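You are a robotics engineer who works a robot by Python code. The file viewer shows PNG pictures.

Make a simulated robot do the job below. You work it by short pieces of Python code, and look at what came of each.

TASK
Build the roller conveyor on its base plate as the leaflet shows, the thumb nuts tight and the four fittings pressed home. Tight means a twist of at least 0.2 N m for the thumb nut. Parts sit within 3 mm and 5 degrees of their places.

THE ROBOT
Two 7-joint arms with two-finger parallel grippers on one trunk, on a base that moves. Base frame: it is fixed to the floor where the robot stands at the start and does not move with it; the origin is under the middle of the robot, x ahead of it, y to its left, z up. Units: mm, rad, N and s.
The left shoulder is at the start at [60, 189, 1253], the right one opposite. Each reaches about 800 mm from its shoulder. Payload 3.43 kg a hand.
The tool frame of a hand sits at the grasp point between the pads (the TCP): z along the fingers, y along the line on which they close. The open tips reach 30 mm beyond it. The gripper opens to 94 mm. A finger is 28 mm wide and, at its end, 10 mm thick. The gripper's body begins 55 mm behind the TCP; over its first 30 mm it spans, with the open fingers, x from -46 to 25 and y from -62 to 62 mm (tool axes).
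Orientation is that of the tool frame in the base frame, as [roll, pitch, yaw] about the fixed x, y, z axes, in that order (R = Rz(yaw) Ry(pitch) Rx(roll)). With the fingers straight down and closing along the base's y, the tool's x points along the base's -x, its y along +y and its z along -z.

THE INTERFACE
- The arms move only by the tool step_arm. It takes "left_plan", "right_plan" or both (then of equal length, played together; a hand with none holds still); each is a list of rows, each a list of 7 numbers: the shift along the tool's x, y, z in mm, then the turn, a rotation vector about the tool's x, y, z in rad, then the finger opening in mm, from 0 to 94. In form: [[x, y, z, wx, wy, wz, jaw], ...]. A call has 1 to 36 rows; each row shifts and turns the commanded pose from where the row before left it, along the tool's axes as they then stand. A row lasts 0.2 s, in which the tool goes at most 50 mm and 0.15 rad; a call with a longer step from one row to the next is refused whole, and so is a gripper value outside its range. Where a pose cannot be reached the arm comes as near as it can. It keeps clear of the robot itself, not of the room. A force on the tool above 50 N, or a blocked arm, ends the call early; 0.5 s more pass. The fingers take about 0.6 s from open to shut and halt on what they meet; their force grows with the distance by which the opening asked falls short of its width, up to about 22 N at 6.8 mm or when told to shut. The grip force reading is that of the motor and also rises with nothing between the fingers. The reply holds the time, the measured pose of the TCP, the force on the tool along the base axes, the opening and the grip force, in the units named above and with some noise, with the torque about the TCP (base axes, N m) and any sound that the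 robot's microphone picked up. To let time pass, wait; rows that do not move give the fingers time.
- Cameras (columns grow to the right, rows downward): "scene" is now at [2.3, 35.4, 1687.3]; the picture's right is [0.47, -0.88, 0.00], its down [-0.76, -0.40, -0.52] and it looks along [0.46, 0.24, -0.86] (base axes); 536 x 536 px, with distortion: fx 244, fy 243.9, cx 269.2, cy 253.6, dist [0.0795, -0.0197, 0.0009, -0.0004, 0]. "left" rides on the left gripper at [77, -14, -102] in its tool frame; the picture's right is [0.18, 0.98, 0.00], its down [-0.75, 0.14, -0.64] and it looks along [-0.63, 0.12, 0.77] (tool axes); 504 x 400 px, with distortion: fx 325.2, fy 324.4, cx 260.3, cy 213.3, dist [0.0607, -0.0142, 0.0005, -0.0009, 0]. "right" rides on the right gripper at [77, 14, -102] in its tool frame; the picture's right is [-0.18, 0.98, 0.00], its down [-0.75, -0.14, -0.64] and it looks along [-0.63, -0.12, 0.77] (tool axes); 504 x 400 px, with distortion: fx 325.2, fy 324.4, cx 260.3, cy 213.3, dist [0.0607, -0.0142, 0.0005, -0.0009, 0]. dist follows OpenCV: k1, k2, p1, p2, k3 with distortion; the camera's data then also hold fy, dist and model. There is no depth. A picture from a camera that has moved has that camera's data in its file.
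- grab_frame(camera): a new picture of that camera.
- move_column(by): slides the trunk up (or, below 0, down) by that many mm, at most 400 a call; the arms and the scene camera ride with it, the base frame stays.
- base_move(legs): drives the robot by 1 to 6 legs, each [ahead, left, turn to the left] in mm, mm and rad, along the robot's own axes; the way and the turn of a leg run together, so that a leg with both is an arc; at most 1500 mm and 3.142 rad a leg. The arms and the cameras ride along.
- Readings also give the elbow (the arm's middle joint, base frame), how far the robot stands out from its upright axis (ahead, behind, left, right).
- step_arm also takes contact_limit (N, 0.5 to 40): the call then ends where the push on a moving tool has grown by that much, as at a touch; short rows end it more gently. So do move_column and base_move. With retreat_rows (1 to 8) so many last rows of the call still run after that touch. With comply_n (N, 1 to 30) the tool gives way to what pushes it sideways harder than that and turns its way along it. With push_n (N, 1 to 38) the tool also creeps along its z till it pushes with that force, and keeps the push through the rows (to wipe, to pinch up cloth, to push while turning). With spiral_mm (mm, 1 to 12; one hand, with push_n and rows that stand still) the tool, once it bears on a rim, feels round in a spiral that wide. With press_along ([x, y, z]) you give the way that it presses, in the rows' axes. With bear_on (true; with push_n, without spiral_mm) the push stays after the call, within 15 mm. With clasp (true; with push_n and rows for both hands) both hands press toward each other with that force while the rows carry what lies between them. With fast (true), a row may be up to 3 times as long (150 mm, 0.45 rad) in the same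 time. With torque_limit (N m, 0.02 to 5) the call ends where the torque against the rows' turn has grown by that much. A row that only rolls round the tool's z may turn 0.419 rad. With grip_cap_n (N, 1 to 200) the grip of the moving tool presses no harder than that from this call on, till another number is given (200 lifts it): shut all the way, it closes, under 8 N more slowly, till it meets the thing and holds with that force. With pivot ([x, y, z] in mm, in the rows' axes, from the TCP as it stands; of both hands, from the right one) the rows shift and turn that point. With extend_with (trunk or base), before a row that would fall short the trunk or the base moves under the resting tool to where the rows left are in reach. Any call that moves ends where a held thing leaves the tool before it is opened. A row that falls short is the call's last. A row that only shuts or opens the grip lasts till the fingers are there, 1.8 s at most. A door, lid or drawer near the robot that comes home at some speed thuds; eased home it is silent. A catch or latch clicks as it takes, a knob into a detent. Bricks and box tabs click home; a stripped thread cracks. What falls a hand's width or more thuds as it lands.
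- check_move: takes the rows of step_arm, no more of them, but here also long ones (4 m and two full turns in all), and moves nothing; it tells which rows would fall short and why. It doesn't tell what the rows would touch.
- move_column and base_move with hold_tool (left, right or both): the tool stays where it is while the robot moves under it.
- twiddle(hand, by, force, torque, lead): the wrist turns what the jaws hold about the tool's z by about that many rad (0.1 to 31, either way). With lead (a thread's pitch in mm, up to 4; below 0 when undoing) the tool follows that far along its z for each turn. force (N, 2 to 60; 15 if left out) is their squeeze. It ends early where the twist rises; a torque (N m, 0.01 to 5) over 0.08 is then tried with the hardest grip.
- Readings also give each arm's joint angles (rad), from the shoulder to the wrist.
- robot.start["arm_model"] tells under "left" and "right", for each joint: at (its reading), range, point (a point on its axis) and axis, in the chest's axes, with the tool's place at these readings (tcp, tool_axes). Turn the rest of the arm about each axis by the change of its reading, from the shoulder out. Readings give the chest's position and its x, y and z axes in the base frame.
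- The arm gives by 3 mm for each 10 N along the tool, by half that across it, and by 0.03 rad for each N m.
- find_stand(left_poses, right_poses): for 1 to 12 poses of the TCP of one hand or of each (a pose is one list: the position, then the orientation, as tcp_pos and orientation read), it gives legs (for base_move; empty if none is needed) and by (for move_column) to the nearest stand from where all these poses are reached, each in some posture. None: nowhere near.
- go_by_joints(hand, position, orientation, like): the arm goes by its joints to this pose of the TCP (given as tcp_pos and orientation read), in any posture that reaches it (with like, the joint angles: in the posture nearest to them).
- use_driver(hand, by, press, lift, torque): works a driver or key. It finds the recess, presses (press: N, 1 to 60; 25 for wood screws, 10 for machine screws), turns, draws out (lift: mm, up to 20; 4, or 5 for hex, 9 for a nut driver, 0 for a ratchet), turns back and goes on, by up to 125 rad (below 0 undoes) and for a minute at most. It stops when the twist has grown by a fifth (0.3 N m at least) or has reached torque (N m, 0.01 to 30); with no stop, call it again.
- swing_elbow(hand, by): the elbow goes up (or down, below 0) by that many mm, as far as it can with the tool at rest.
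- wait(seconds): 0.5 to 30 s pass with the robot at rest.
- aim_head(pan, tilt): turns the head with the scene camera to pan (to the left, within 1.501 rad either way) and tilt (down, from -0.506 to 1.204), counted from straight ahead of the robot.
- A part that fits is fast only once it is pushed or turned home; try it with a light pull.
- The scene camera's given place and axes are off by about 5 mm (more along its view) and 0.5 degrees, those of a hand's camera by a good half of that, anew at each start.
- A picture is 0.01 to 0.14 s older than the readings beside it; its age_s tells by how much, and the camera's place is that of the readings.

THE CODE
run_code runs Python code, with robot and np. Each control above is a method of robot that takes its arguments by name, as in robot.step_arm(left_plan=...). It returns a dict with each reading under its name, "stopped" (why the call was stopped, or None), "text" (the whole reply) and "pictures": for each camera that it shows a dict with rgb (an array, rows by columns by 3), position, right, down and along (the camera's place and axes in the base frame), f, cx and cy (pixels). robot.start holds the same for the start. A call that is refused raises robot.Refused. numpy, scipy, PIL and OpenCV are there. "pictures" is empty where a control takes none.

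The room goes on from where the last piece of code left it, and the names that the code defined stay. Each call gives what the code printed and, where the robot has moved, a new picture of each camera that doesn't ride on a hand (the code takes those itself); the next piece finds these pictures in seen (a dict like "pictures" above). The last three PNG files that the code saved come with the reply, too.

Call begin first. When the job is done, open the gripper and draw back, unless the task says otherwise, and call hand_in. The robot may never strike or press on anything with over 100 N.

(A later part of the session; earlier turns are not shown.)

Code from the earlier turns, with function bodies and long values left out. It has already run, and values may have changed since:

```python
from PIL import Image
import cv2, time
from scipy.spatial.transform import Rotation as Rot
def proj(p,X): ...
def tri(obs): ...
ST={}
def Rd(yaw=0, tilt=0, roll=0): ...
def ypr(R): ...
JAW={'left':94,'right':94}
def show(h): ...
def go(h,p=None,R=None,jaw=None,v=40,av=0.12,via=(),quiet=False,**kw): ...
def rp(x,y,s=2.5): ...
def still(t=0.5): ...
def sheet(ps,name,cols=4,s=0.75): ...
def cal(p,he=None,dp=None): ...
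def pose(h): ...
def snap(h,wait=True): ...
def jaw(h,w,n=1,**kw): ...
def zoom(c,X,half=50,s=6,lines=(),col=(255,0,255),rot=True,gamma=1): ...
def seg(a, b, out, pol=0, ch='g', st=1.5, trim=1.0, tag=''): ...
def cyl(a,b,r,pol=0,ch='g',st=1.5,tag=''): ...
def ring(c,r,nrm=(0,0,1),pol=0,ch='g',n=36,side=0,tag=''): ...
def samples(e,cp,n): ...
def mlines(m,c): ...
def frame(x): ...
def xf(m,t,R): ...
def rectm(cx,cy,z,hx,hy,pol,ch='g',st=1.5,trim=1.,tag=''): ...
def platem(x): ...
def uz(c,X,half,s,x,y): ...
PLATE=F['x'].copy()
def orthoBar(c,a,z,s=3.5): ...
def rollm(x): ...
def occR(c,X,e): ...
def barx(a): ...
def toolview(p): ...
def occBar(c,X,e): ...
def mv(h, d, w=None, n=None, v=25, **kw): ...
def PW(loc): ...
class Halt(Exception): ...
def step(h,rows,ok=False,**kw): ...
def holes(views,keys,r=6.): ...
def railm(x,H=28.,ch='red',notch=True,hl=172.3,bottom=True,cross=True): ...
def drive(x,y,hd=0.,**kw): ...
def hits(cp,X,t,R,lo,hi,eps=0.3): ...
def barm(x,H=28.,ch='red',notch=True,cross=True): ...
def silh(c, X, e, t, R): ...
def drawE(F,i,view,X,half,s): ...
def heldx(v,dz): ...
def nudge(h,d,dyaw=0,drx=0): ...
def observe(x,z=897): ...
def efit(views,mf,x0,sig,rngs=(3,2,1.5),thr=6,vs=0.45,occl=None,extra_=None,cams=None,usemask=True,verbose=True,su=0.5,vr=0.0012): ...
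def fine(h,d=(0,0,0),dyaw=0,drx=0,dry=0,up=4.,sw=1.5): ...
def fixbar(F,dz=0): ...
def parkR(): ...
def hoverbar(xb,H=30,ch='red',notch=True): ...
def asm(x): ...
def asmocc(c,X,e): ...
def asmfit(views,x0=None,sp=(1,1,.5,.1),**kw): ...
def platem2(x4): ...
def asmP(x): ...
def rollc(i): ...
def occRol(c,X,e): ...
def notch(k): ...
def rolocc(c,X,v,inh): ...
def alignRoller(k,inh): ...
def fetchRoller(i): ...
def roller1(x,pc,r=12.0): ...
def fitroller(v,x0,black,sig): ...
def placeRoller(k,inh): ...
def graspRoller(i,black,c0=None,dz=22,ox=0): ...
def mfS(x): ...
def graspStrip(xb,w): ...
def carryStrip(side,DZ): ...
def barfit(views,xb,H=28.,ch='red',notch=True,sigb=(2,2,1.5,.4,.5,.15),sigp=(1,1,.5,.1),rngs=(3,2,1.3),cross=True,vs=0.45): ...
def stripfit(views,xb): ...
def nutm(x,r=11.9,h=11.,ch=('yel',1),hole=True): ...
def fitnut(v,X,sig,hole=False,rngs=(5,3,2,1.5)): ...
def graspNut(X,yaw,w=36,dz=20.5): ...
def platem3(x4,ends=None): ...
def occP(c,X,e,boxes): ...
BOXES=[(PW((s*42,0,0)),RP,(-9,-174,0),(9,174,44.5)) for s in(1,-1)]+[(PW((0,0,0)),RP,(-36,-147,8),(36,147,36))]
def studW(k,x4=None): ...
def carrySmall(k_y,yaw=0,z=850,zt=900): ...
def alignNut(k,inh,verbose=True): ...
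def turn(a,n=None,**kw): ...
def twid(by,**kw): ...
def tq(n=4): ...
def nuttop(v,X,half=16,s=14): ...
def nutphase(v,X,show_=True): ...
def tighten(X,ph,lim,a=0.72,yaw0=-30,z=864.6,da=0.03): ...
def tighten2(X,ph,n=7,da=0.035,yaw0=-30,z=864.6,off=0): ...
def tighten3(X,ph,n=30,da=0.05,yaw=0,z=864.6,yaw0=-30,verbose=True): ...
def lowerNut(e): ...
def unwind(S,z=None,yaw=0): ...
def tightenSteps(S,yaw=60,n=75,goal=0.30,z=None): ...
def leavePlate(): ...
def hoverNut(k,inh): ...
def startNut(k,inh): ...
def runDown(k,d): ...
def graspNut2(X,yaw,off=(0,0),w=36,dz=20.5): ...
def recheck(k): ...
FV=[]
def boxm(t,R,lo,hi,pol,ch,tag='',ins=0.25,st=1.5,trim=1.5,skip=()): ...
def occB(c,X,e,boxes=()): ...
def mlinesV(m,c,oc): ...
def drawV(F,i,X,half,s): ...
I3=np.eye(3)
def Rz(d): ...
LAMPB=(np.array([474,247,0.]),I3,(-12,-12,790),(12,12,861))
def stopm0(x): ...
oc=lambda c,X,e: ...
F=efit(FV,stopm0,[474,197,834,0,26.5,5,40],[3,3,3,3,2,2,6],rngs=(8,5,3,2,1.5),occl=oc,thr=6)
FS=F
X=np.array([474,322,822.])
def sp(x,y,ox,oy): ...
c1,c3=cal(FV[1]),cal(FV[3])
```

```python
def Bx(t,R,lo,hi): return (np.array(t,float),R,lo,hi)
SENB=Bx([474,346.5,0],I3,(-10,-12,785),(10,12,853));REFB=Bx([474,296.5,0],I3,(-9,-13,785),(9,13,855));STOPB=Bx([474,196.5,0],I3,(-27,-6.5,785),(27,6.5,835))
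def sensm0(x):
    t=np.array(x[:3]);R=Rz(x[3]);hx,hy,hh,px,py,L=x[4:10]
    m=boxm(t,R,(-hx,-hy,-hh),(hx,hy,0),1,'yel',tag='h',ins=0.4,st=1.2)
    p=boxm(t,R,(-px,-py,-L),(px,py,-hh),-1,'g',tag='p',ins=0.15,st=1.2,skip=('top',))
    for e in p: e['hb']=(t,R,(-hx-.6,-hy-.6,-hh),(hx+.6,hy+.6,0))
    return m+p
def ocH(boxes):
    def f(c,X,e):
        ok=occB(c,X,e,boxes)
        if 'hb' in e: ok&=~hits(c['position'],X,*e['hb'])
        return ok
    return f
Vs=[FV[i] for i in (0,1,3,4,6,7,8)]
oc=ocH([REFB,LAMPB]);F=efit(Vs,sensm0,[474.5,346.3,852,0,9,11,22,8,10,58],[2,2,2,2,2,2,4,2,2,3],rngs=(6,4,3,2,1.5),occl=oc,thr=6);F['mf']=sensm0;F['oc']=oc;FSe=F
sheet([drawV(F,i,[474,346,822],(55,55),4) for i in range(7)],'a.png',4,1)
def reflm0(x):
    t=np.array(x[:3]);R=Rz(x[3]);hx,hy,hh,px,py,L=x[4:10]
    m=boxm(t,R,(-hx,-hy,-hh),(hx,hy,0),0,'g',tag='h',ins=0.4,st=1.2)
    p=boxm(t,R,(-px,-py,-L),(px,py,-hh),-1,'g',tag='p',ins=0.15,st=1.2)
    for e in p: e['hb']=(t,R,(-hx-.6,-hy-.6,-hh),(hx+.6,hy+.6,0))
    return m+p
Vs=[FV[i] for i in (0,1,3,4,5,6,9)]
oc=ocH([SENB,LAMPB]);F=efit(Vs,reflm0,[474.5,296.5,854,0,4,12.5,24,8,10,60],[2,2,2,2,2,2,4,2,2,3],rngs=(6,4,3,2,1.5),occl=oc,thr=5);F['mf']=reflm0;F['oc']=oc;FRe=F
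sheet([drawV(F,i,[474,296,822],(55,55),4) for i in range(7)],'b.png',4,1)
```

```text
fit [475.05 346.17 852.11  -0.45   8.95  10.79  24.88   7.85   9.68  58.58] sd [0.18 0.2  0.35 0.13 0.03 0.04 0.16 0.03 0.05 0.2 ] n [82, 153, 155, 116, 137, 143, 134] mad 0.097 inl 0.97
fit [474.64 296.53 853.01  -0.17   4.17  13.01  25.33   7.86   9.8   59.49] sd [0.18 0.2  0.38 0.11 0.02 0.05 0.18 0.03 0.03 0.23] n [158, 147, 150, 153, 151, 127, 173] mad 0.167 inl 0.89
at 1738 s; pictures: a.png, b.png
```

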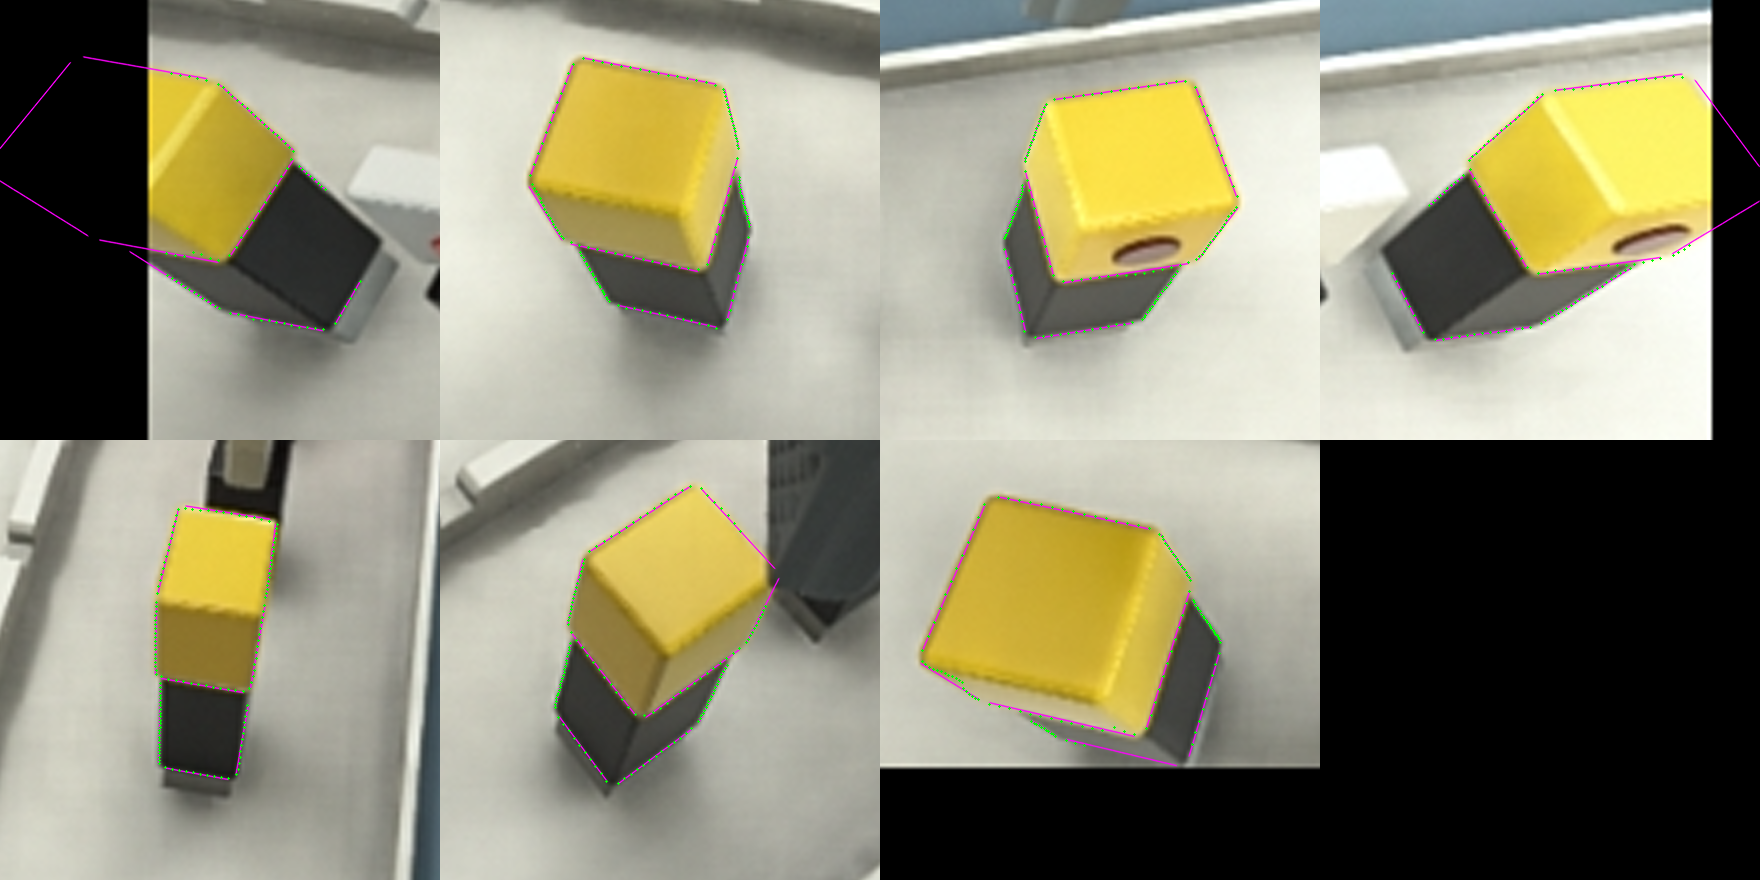

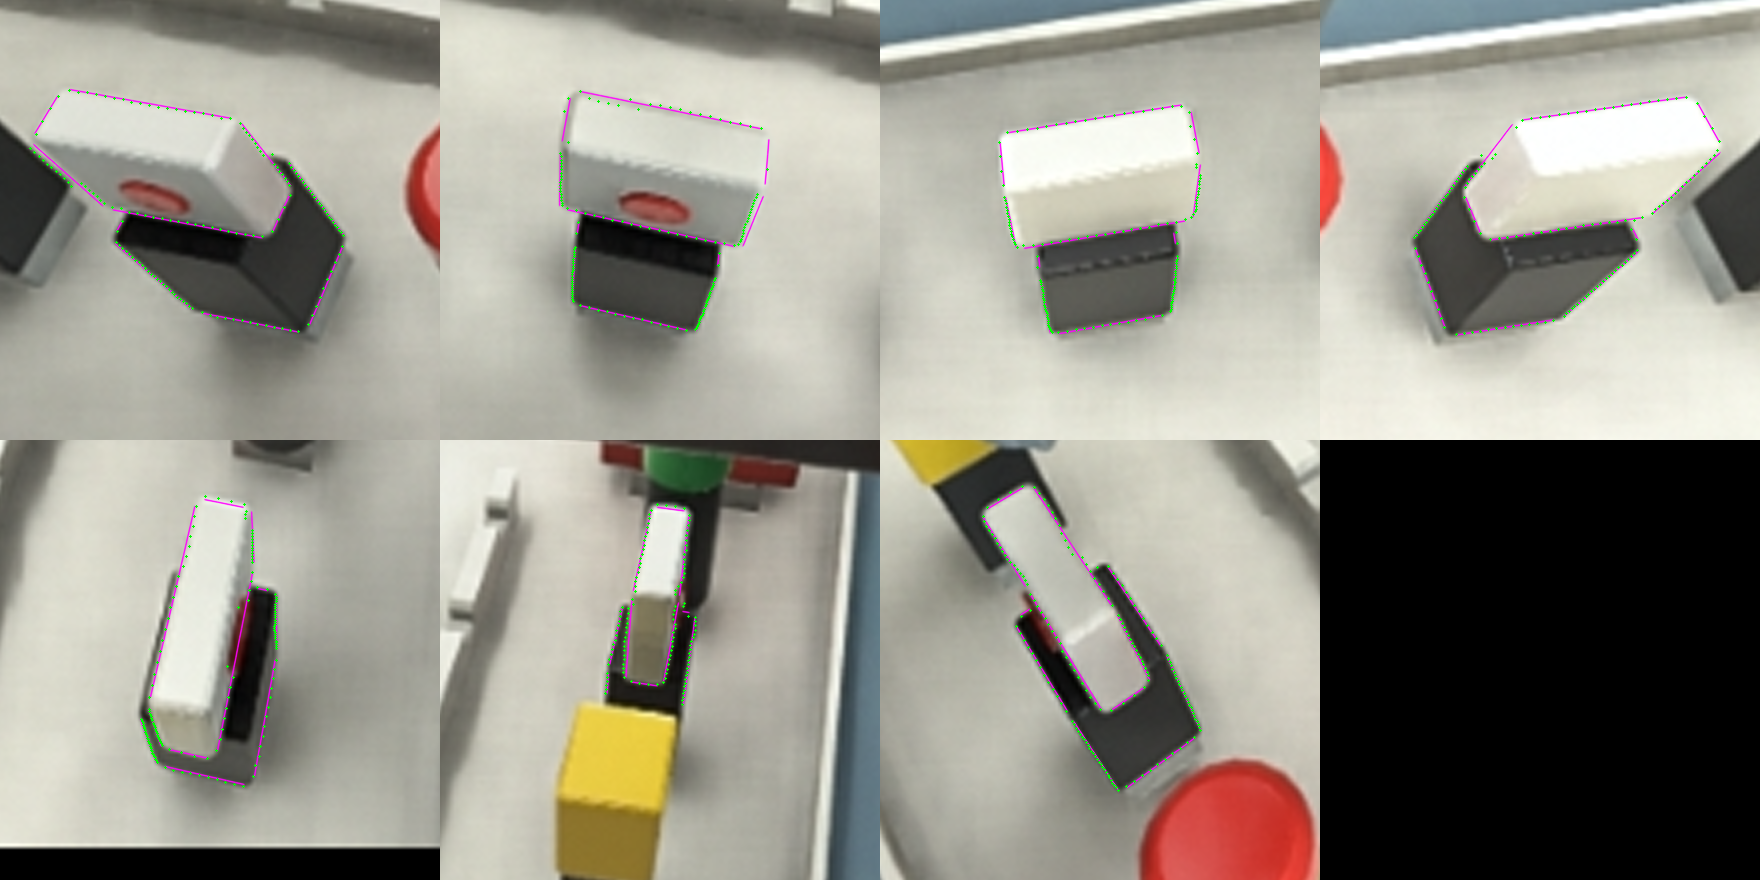

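```python
def lampm0(x):
    t=np.array(x[:3]);r1,r2,r3,h1,h2,L=x[3:9];Z=np.array([0,0,1.])
    m=[ring(t-Z*.7,r1-.3,pol=1,ch='red',n=48,side=-1,tag='t'),cyl(t-Z*2,t-Z*(h1-2),r1,1,'red',st=1,tag='r'),ring(t-Z*(h1-.4),r1-.2,pol=1,ch='red',n=48,side=1,tag='rb'),
       cyl(t-Z*(h1+3),t-Z*(h2-2),r2,1,'grn',st=1,tag='g'),ring(t-Z*(h2-.4),r2-.2,pol=1,ch='grn',n=48,side=1,tag='gb'),
       cyl(t-Z*(h2+12),t-Z*(L-2),r3,-1,'g',st=1,tag='p'),ring(t-Z*(L-.3),r3-.1,pol=-1,ch='g',n=48,side=1,tag='pb')]
    return m
Vs=[FV[i] for i in (0,1,2,3,4,5,9)]
oc=ocH([REFB,STOPB]);F=efit(Vs,lampm0,[474.3,246.5,859.4,11,11,8,13,26,66],[2,2,2,1,1,1,4,4,3],rngs=(6,4,3,2,1.5),occl=oc,thr=6);F['mf']=lampm0;F['oc']=oc;FLa=F
sheet([drawV(F,i,[474,246.5,826],(55,55),4) for i in range(7)],'b.png',4,1)
STOP=FS['x'].copy()
go('left',(STOP[0],STOP[1],880),Rd(STOP[3]),jaw=26,via=[((STOP[0],STOP[1],925),Rd(0))],v=20)
def stopm(x): 
    t,R=frame(x[:6]);return boxm(t,R,(-26.78,-6.04,-40.76),(26.78,6.04,0),1,'red',st=1.2)
v=snap('left');F=efit([v],stopm,list(STOP[:4])+[0,0],[2,2,.3,1,.2,.2],vs=0,occl=occB,rngs=(4,3,2,1.5));F['mf']=stopm;F['oc']=occB
print(F['x'][:3]-v['tcpc'][0]);Image.fromarray(drawV(F,0,STOP[:3],(110,110),4)).save('a.png')
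```

```text
fit [474.27 246.61 860.6    9.75   9.95   8.85  12.64  27.52  67.39] sd [0.18 0.18 0.37 0.03 0.04 0.03 0.16 0.18 0.22] n [159, 168, 176, 159, 165, 161, 141] mad 0.121 inl 0.93
left p [473.5  196.16 879.96] ypr [-0.33 -0.09  0.12] F [-1.52 -0.1  -0.2 ] T [ 0.02 -0.01 -0.03] w 25.9 gf 0.1 stop: None t 1740.3
fit [474.37 196.7  834.16  -0.24  -0.09   0.08] sd [0.18 0.06 0.25 0.1  0.09 0.19] n [149] mad 0.105 inl 0.95
[  0.98   0.6  -45.88]
at 1741 s; pictures: scene, b.png, a.png
```

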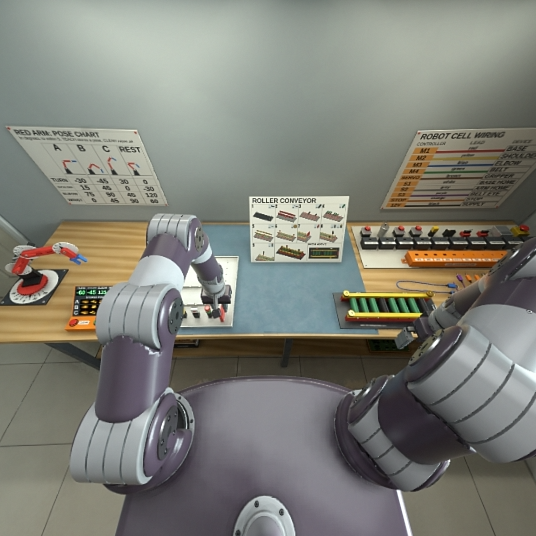

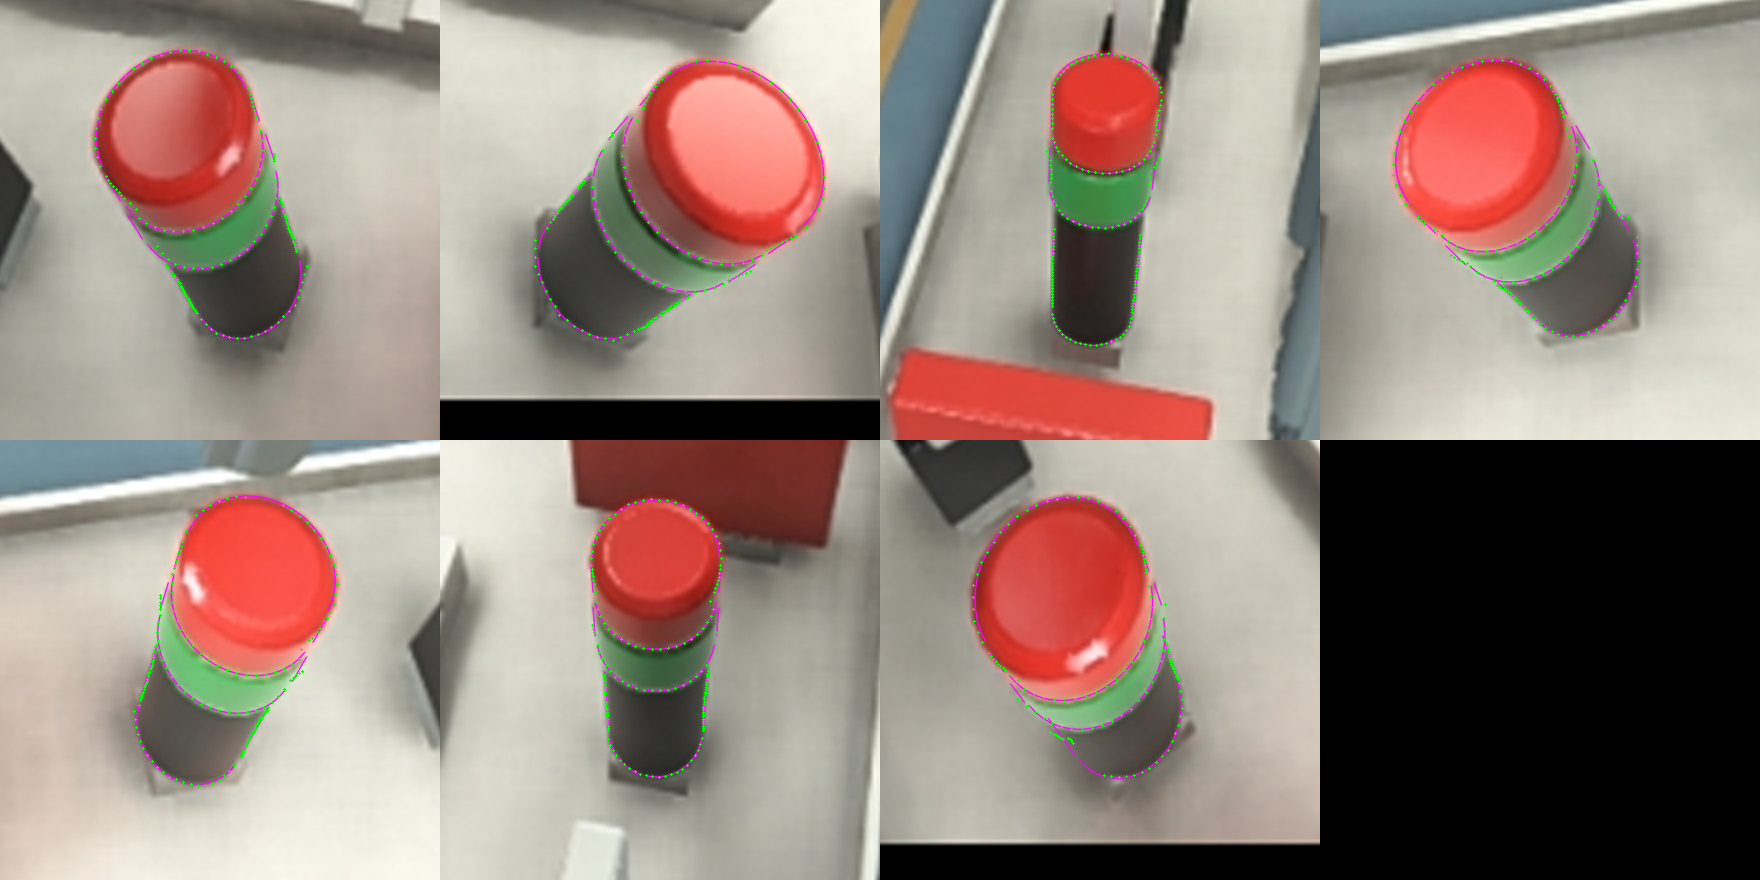

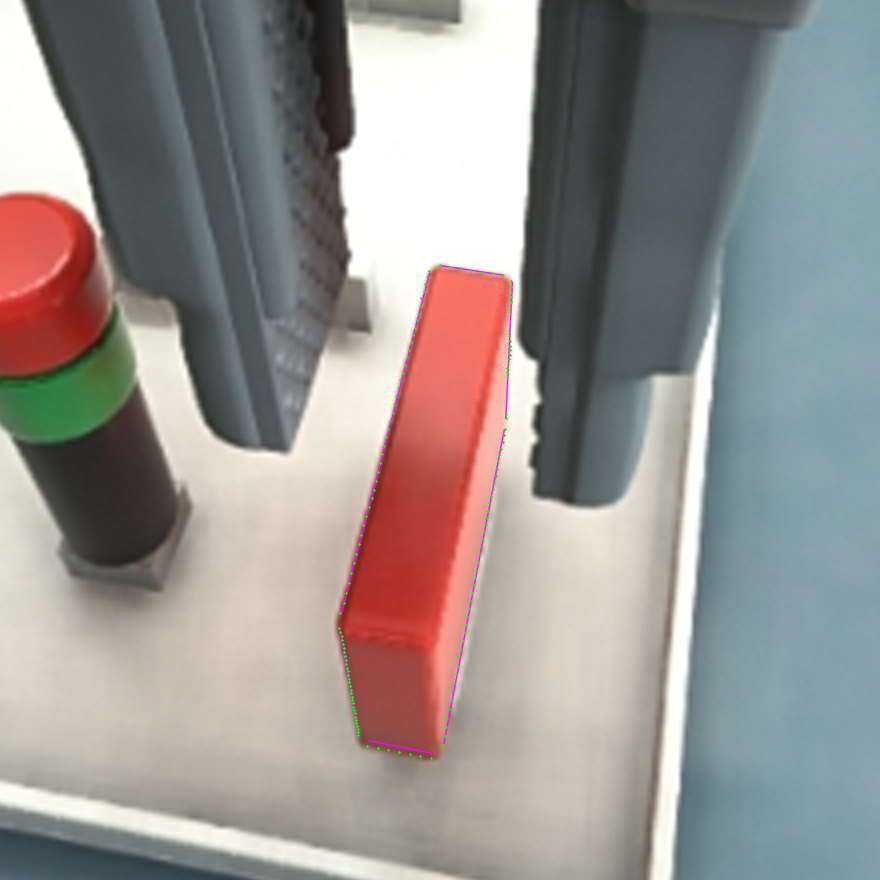

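```python
d=F['x'][:3]-v['tcpc'][0]
mv('left',[d[0],d[1],-10],w=22);JAW['left']=22
v=snap('left');F=efit([v],stopm,list(STOP[:4])+[0,0],[2,2,.3,1,.2,.2],vs=0,occl=occB,rngs=(4,3,2,1.5));d=F['x'][:3]-v['tcpc'][0];print(d,ypr(v['tcpc'][1]))
mv('left',[d[0],d[1],-2]);r=mv('left',[0,0,d[2]+2+10],v=3,contact_limit=3);assert not r['stopped']
jaw('left',0,grip_cap_n=200);still();show('left');print(ST['left_mean force'])
z0=pose('left')[0][2]
for i in range(3):
    mv('left',[0,0,3],v=1.5);show('left')
mv('left',[0,0,21],v=6);v=snap('left');show('left')
def inhand(v,mf,t0,R0,sig,oc=occB,rngs=(3,2,1.5)):
    t,R=v['tcpc'];X=t+R@t0;Rw=R@R0;e=Rot.from_matrix(Rw).as_euler('zxy',degrees=True)
    F=efit([v],mf,np.r_[X,e],sig,vs=0,occl=oc,rngs=rngs);F['mf']=mf;F['oc']=oc
    tw,Rw=frame(F['x'][:6]);ti=R.T@(tw-t);Ri=R.T@Rw;print('in hand',ti,'rot',np.degrees(Rot.from_matrix(Ri@R0.T).as_rotvec()))
    return ti,Ri,F
R0=Rd(0).T
ti,Ri,F=inhand(v,stopm,np.array([0,0,z0-834.16]),R0,[1.5,.3,.3,.5,.5,.7]);Image.fromarray(drawV(F,0,F['x'][:3]-[0,0,20],(110,110),4)).save('a.png')
```

```text
fit [474.9  196.69 834.16  -0.22  -0.02   0.05] sd [0.18 0.06 0.24 0.12 0.09 0.19] n [122] mad 0.111 inl 0.94
[  0.49   0.67 -35.89] [-0.24 -0.18  0.16]
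left p [475.14 196.69 843.84] ypr [-0.27 -0.17  0.15] F [ 0.39 -0.55 -0.3 ] T [0.   0.01 0.02] w 11.0 gf 22.2 stop: None t 1746.1
[0.07, -0.16, -0.02]
left p [475.04 196.68 846.76] ypr [-0.26 -0.21  0.19] F [-0.42 -0.8  -0.8 ] T [0.01 0.   0.02] w 11.0 gf 22.2 stop: None t 1746.8
left p [475.   196.62 849.81] ypr [-0.25 -0.22  0.19] F [-0.   -0.22 -0.4 ] T [ 0.02 -0.01 -0.03] w 11.0 gf 21.9 stop: None t 1747.6
left p [475.05 196.58 852.75] ypr [-0.22 -0.19  0.2 ] F [-0.6 -0.7 -0.5] T [-0.01  0.    0.  ] w 11.0 gf 22.4 stop: None t 1748.2
left p [475.06 196.45 873.74] ypr [-0.21 -0.22  0.24] F [ 0.46  0.44 -0.5 ] T [0.03 0.01 0.02] w 11.0 gf 21.5 stop: None t 1750.0
fit [474.53 196.13 863.88   0.4    0.36   0.29] sd [0.33 0.18 0.3  0.33 0.24 0.57] n [55] mad 0.166 inl 0.95
in hand [ 0.48 -0.19  9.82] rot [-0.09  0.02 -0.6 ]
at 1750 s; pictures: scene, a.png
```

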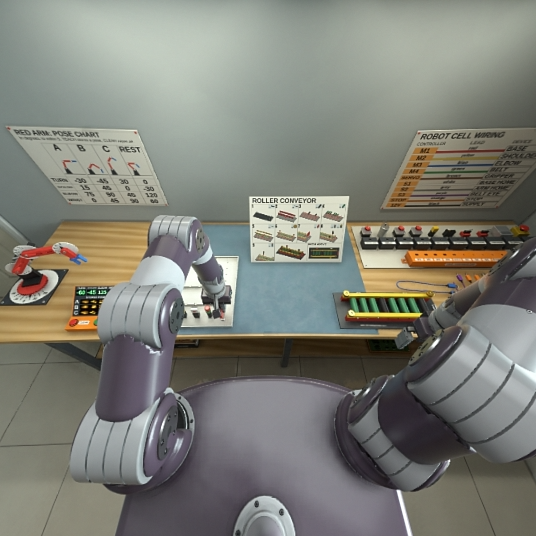

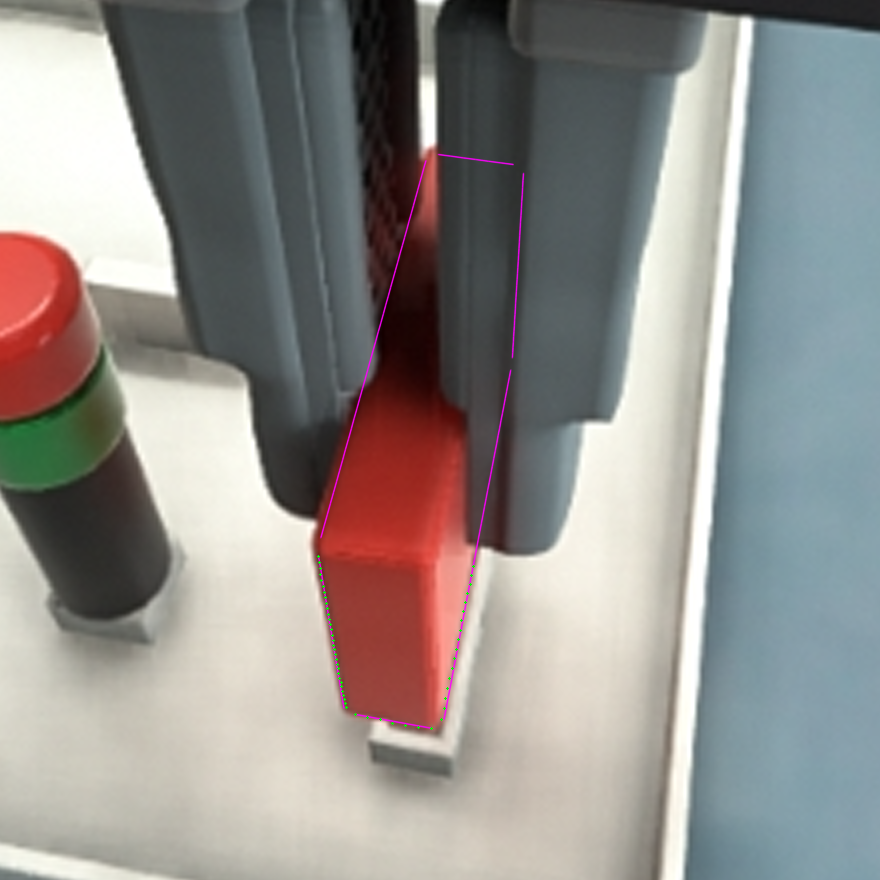

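```python
drive(50,-335)
p=pose('left')[0];go('left',(497,p[1],915),Rd(0),v=12,quiet=True)
drive(50,-500)
KS=PW([0,-186.25,8.25]);print(KS)
go('left',(KS[0]-35,KS[1]-25,905),Rd(0),v=20,via=[((KS[0],KS[1]-25,915),Rd(0))])
go('right',(440,-830,990),Rd(90,0),via=[((400,-900,1000),Rd(0))]);go('right',(480,-790,900),Rd(90,35),via=[((470,-820,960),Rd(90,0))]);print(ST['right_joint angles'],ST['left_joint angles'])
vl=snap('left');vr=snap('right');sheet([vl,vr],'a.png',2,1.9)
```

```text
base [  48.05 -334.59] 0.06 None 1753.3
base [  51.8  -500.36] -0.34 None 1756.9
[ 497.59 -638.75  796.03]
   (pose re-synced)
left p [ 461.89 -663.39  907.73] ypr [-0.09 -0.02 -0.08] F [ 0.75 -0.28 -0.6 ] T [-0.03  0.01  0.03] w 11.0 gf 21.9 stop: None t 1761.2
right p [ 439.66 -829.43  990.85] ypr [89.89 -0.03  0.08] F [-0.17  0.32  0.  ] T [0.04 0.   0.  ] w 93.8 gf 0.0 stop: None t 1764.9
   (pose re-synced)
right p [ 480.15 -789.58  901.19] ypr [90.33 35.37 -0.38] F [ 0.35 -0.19  0.2 ] T [0.03 0.03 0.04] w 93.8 gf 0.0 stop: None t 1766.9
[0.538, 0.918, 0.798, 0.97, 0.672, 0.922, -2.656] [-0.785, 1.182, 0.213, 1.121, 0.003, 0.623, 0.785]
at 1768 s; pictures: scene, a.png
```

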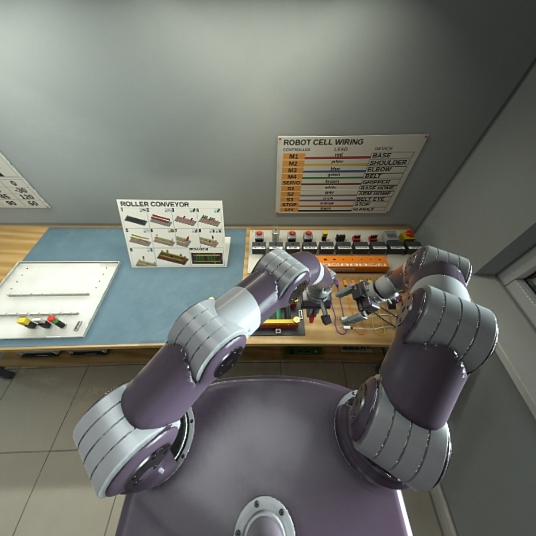

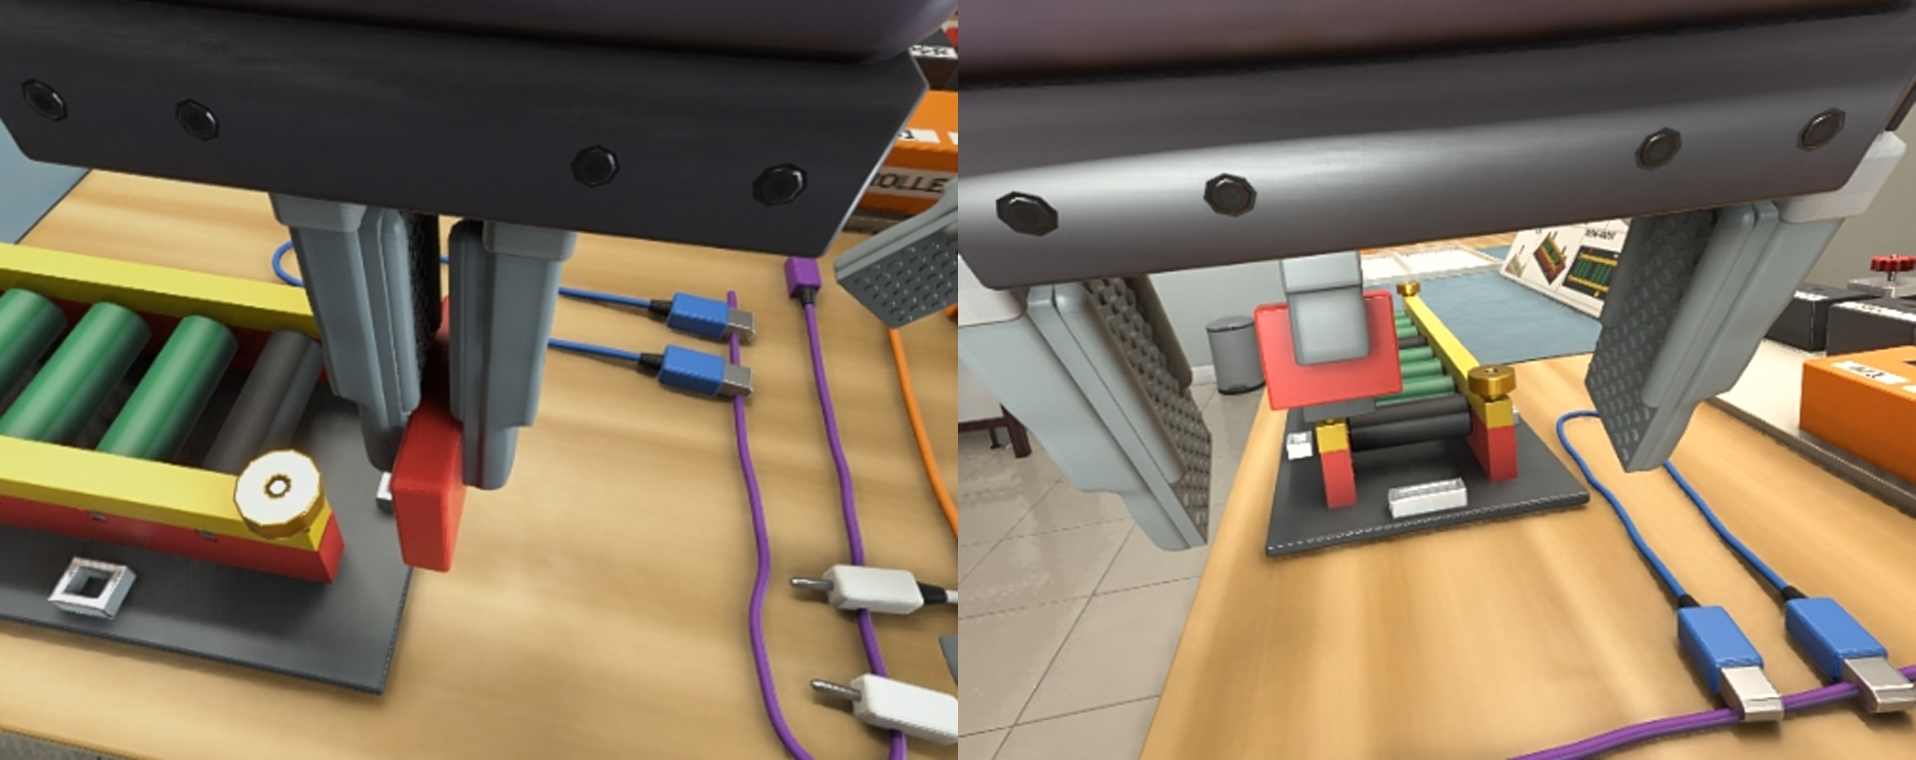

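```python
Rt=Rot.from_euler('zxy',[PLATE[3],PLATE[4],0],degrees=True).as_matrix()@Rd(0)
go('left',(KS[0]+0.5,KS[1]-0.2,KS[2]+8+40.76+9.8+16),Rt,v=12,via=[((KS[0],KS[1],905),Rt)])
go('right',(490,-765,885),Rd(90,35),v=15)
vl=snap('left');vr=snap('right')
sheet([zoom(cal(vl),KS+[0,0,25],(90,80),5),zoom(cal(vr),KS+[0,0,25],(90,80),5)],'a.png',2,1)
```

```text
left p [ 498.33 -639.42  869.78] ypr [0.31 0.06 0.43] F [0.64 0.57 0.  ] T [ 0.02 -0.03  0.03] w 11.0 gf 21.4 stop: None t 1769.8
   (pose re-synced)
right p [ 489.44 -765.67  884.91] ypr [89.85 34.67  0.44] F [-0.45 -0.21 -0.6 ] T [ 0.    0.   -0.01] w 93.8 gf 0.0 stop: None t 1770.7
at 1772 s; pictures: scene, a.png
```

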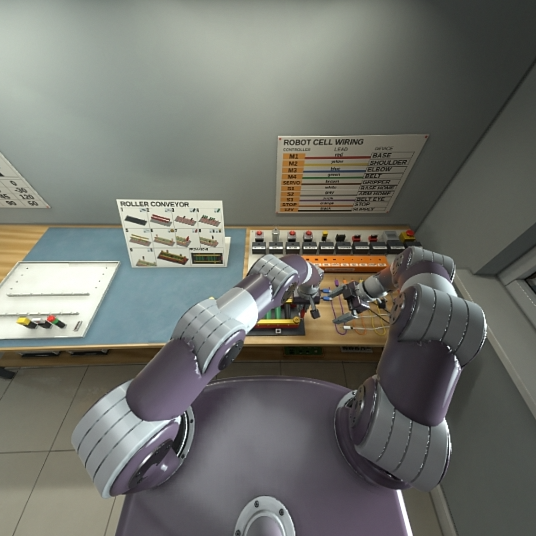

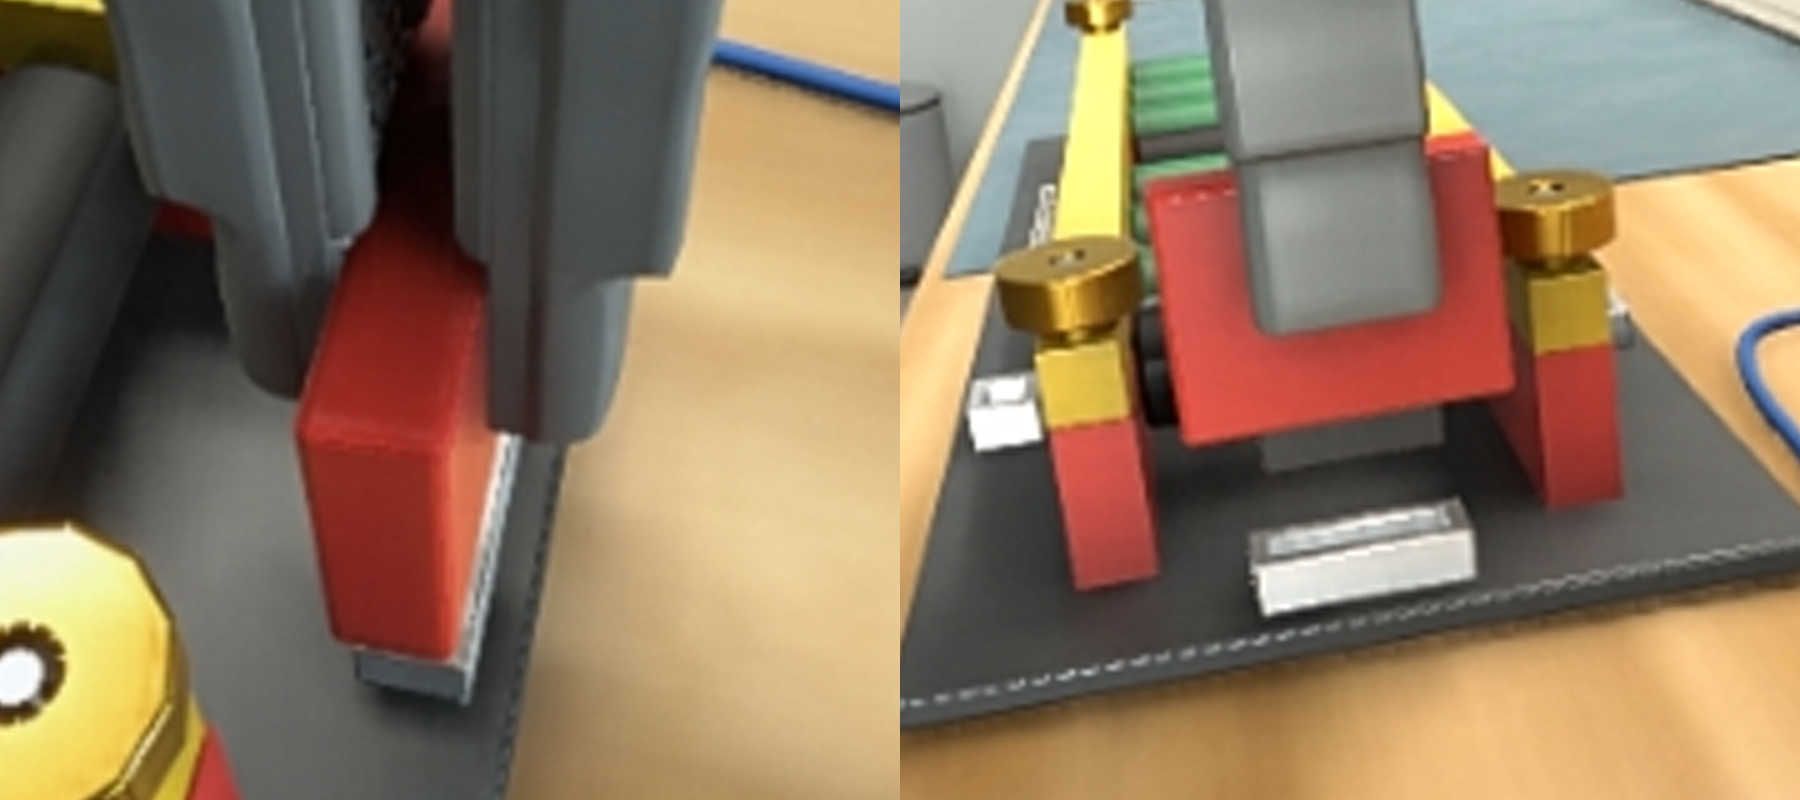

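```python
SOCK=dict(kS=(0,-186.25,15.2,3.2),kB=(65.1,-95.1,4.2,6.2),kF=(-65.1,-95.1,4.2,6.2),kL=(65.1,95.1,4.6,4.6))
def plateT(x4):
    x=PLATE.copy();x[:4]=x4;return frame(x[:6])
def sockm(x4,ks):
    t,R=plateT(x4);m=[]
    for k in ks:
        cx,cy,hx,hy=SOCK[k];m+=boxm(t,R,(cx-hx-3,cy-hy-3,0),(cx+hx+3,cy+hy+3,8.25),1,'g',tag='so',ins=0.05,st=1.2,trim=1.)
    return m
def fingerB():
    t,R=pose('left');w=ST['left_gripper_width']/2
    return [(t,R,(-15.5,w-1,-60),(15.5,w+19,31.5)),(t,R,(-15.5,-w-19,-60),(15.5,-w+1,31.5)),(t,R,(-50,-65,-200),(30,65,-53))]
def nutB(): return [(studW(k),I3,(-13,-13,-13),(13,13,1)) for k in('FL','FR','BL','BR')]
def bodyB(t,R,parts,g=1.): return [(t,R,tuple(np.array(lo)-g),tuple(np.array(hi)+g)) for lo,hi in parts]
STOPP=[((-26.78,-6.04,-40.76),(26.78,6.04,0)),((-15,-3,-49),(15,3,-40.76))]
def stopm2(x,pegL=8.5):
    t,R=frame(x[:6]);m=boxm(t,R,*STOPP[0],1,'red',tag='f',st=1.2)
    p=boxm(t,R,(-15,-3,-40.76-pegL),(15,3,-40.76),1,'g',tag='f',ins=0.05,st=1.,trim=1.,skip=('top',))
    for e in p: e['hb']=(t,R,(-27.3,-6.5,-41),(27.3,6.5,0))
    return m+p
def joint(views,fm,parts,x6,ks,sig6,extra0=(),sigE=(),thr=5,rngs=(3,2,1.3),plate_e=True,others=()):
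    FB=fingerB();t0,R0=frame(x6);BB=bodyB(t0,R0,parts,1.3);NB=nutB()+list(others)
    mf=lambda x:([e for e in platem3(x[:4]) if e['tag'] in('e','ef','el','er')] if plate_e else [])+sockm(x[:4],ks)+fm(x[4:10],*x[10:])
    def oc(c,X,e):
        bx=BOXES+NB+(FB if c.get('hand')=='right' else [])
        if e['tag']=='f' or e['tag']=='h' or e['tag']=='p':
            ok=occB(c,X,e,bx)
            if 'hb' in e: ok&=~hits(c['position'],X,*e['hb'])
            return ok
        return occB(c,X,e,bx+BB)&occP(c,X,e,[])
    F=efit(views,mf,np.r_[PLATE[:4],x6,extra0],np.r_[.8,.8,.4,.1,sig6,sigE],occl=oc,rngs=rngs,thr=thr);F['mf']=mf;F['oc']=oc
    return F
def relpose(F,k,L):
    tp,Rp=plateT(F['x'][:4]);t,R=frame(F['x'][4:10]);tip=t+R@[0,0,-L];s=tp+Rp@[SOCK[k][0],SOCK[k][1],8.25]
    e=s-tip;rv=np.degrees(Rot.from_matrix(Rp@R.T).as_rotvec());print('socket - peg tip',e,'turn needed (rx,ry,rz)',rv);return e,rv
def x6now(ti,Ri,v):
    t,R=v['tcpc'];return np.r_[t+R@ti,Rot.from_matrix(R@Ri).as_euler('zxy',degrees=True)]
Ri=Rd(0).T
F=joint([vl,vr],stopm2,STOPP,x6now(ti,Ri,vl),['kS','kF'],[1,1,.5,.4,.4,.6],[8.5],[1.5])
e,rv=relpose(F,'kS',40.76+F['x'][10])
sheet([drawV(F,i,KS+[0,0,20],(110,90),4) for i in range(2)],'a.png',2,1)
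```

```text
fit [ 496.88 -452.49  788.98    0.05  497.31 -640.15  860.5     0.15    0.77   -0.41    8.04] sd [0.33 0.31 0.24 0.05 0.3  0.33 0.24 0.28 0.19 0.18 0.12] n [127, 369] mad 0.17 inl 0.89
socket - peg tip [ -0.61   0.71 -15.65] turn needed (rx,ry,rz) [-0.41  0.41 -0.1 ]
at 1772 s; pictures: a.png
```

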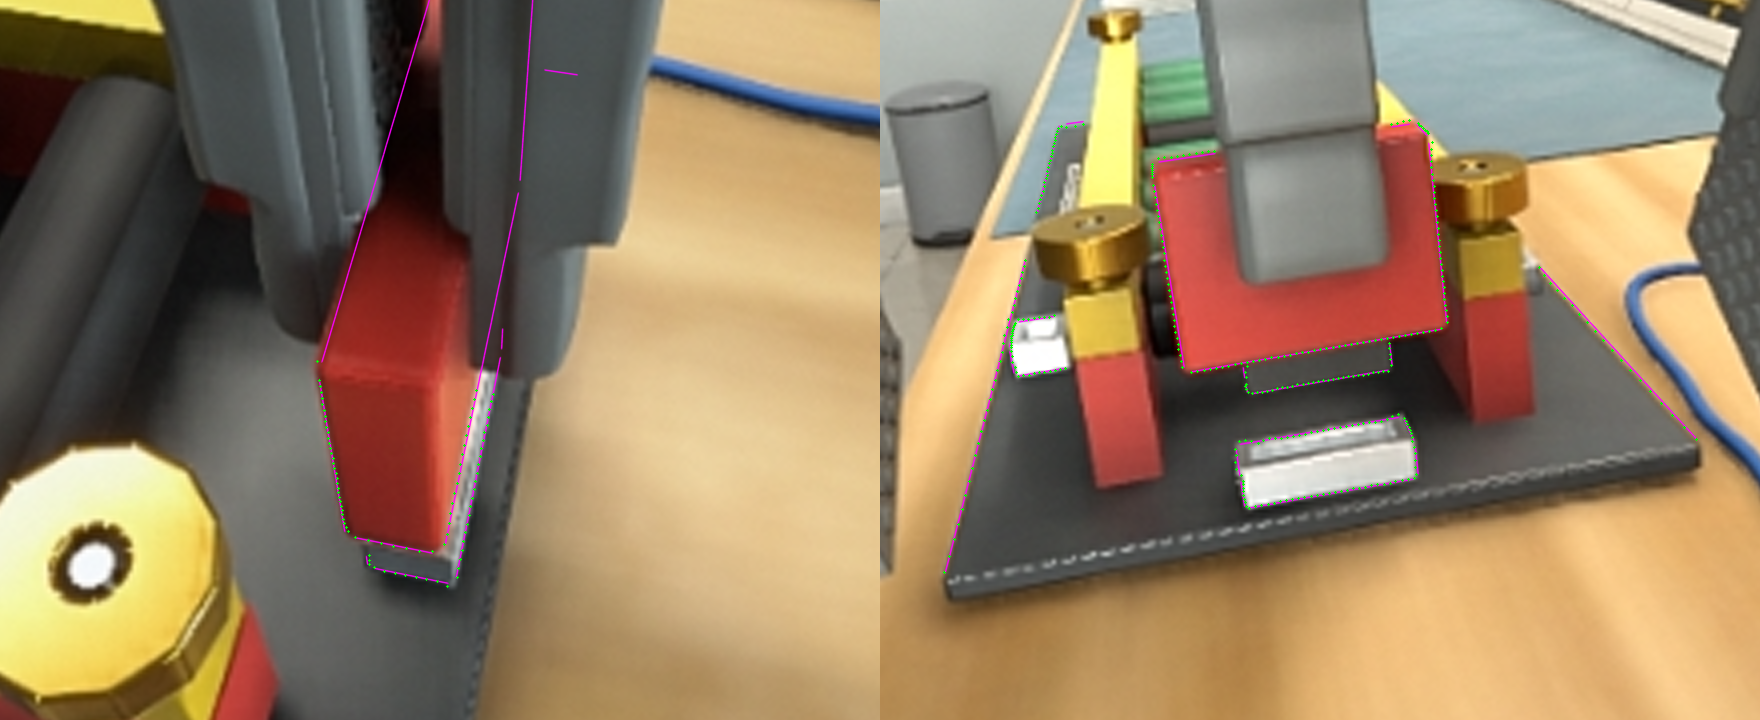

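```python
def measure(fm,parts,k,L,ks,ti,Ri,extra0=(),sigE=(),sig6=(1,1,.5,.4,.4,.6),name='a.png',half=(70,60),s=6,others=(),dz=15):
    vl=snap('left');vr=snap('right',wait=False)
    F=joint([vl,vr],fm,parts,x6now(ti,Ri,vl),ks,sig6,extra0,sigE,others=others);e,rv=relpose(F,k,L)
    X=PW([SOCK[k][0],SOCK[k][1],8.25+dz])
    if name: sheet([drawV(F,i,X,half,s) for i in range(2)],name,2,1)
    return e,rv,F
mv('left',[e[0],e[1],e[2]+3],v=6)
e,rv,F=measure(stopm2,STOPP,'kS',48.8,['kS','kF'],ti,Ri,[8.04],[.2]);show('left')
```

```text
fit [ 497.2  -452.2   788.64    0.06  497.02 -638.65  847.54    0.28    0.65   -0.19    8.04] sd [0.33 0.31 0.24 0.06 0.3  0.33 0.25 0.27 0.18 0.2  0.2 ] n [102, 311] mad 0.157 inl 0.88
socket - peg tip [ 0.21 -0.4  -3.02] turn needed (rx,ry,rz) [-0.29  0.19 -0.22]
left p [ 498.09 -638.23  856.51] ypr [0.36 0.13 0.43] F [-0.08  0.49 -0.4 ] T [-0.01 -0.    0.02] w 11.0 gf 22.6 stop: None t 1773.2
at 1773 s; pictures: scene, a.png
```

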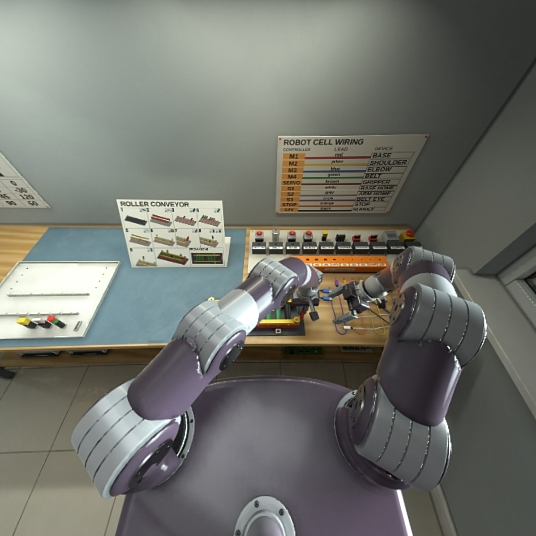

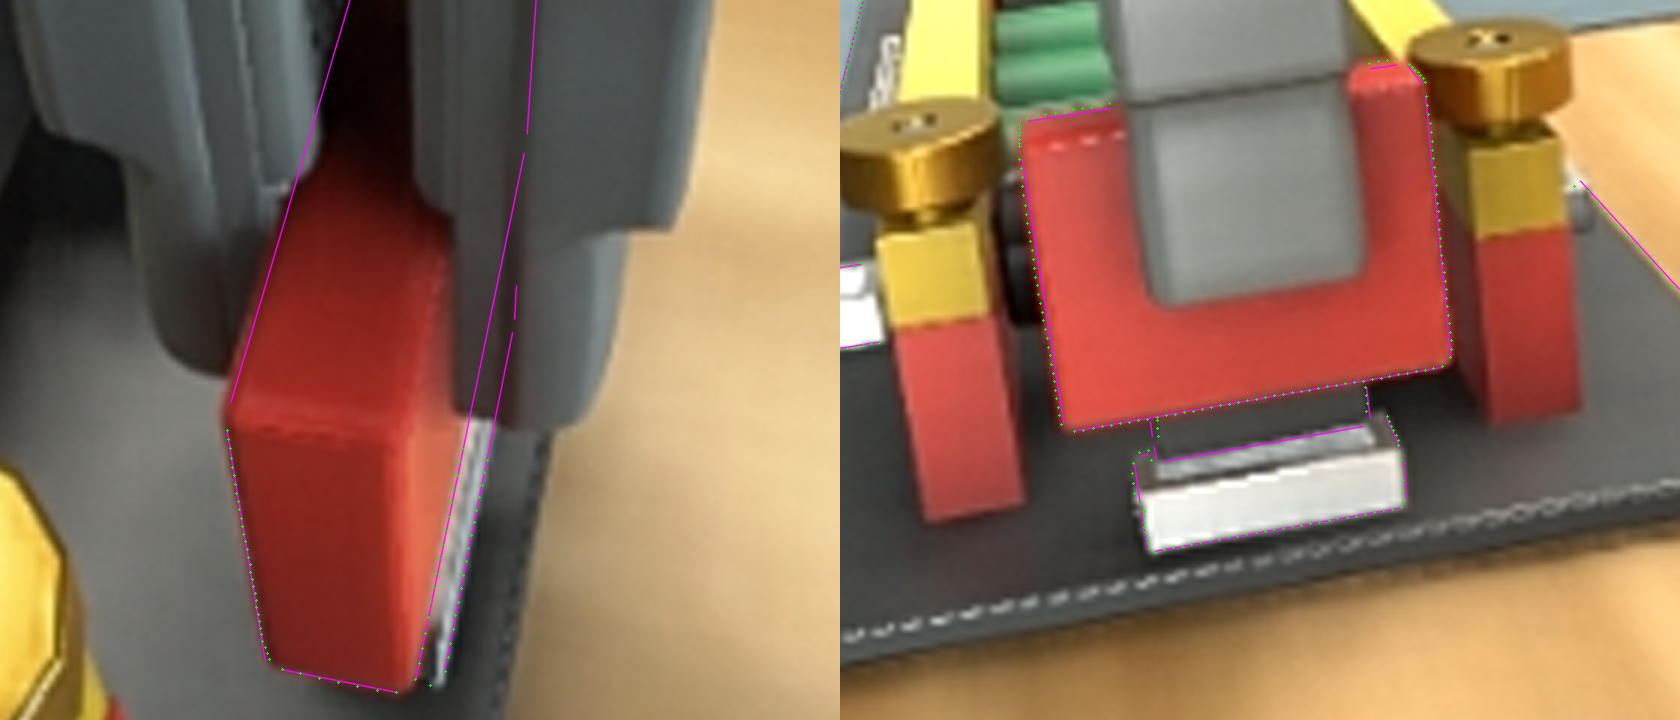

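```python
def snd(r):
    t=r['text'];i=t.find('head pan');return t[t.find('\n',i):].strip()
z0=pose('left')[0][2]+e[2]
mv('left',[e[0]*.8,e[1]*.8,-1.2])
r=mv('left',[0,0,-10],v=0.7,contact_limit=4);print(snd(r));still();show('left');print('depth',z0-pose('left')[0][2],ST['left_mean force'])
e,rv,F=measure(stopm2,STOPP,'kS',48.8,['kS','kF'],ti,Ri,[8.04],[.2])
```

```text
>> heard: snap | stopped in row 15 (left hand): the force on the tool changed by as much as was asked; the commanded pose now lies on the row's line, as far along as the tool got
heard: snap
stopped in row 15 (left hand): the force on the tool changed by as much as was asked; the commanded pose now lies on the row's line, as far along as the tool got
left p [ 498.67 -638.85  846.5 ] ypr [ 0.39 -0.2   0.3 ] F [-0.32 -0.17 -0.4 ] T [-0.01 -0.02  0.  ] w 11.0 gf 22.1 stop: None t 1777.9
depth 6.986168990812757 [0.08, 0.33, 0.39]
fit [ 497.18 -452.13  788.48    0.08  497.25 -639.44  837.65    0.27    0.52   -0.05    8.04] sd [0.33 0.36 0.28 0.06 0.3  0.34 0.25 0.29 0.19 0.22 0.2 ] n [76, 284] mad 0.172 inl 0.93
socket - peg tip [0.13 0.57 6.71] turn needed (rx,ry,rz) [-0.16  0.05 -0.19]
at 1778 s; pictures: scene, a.png
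```

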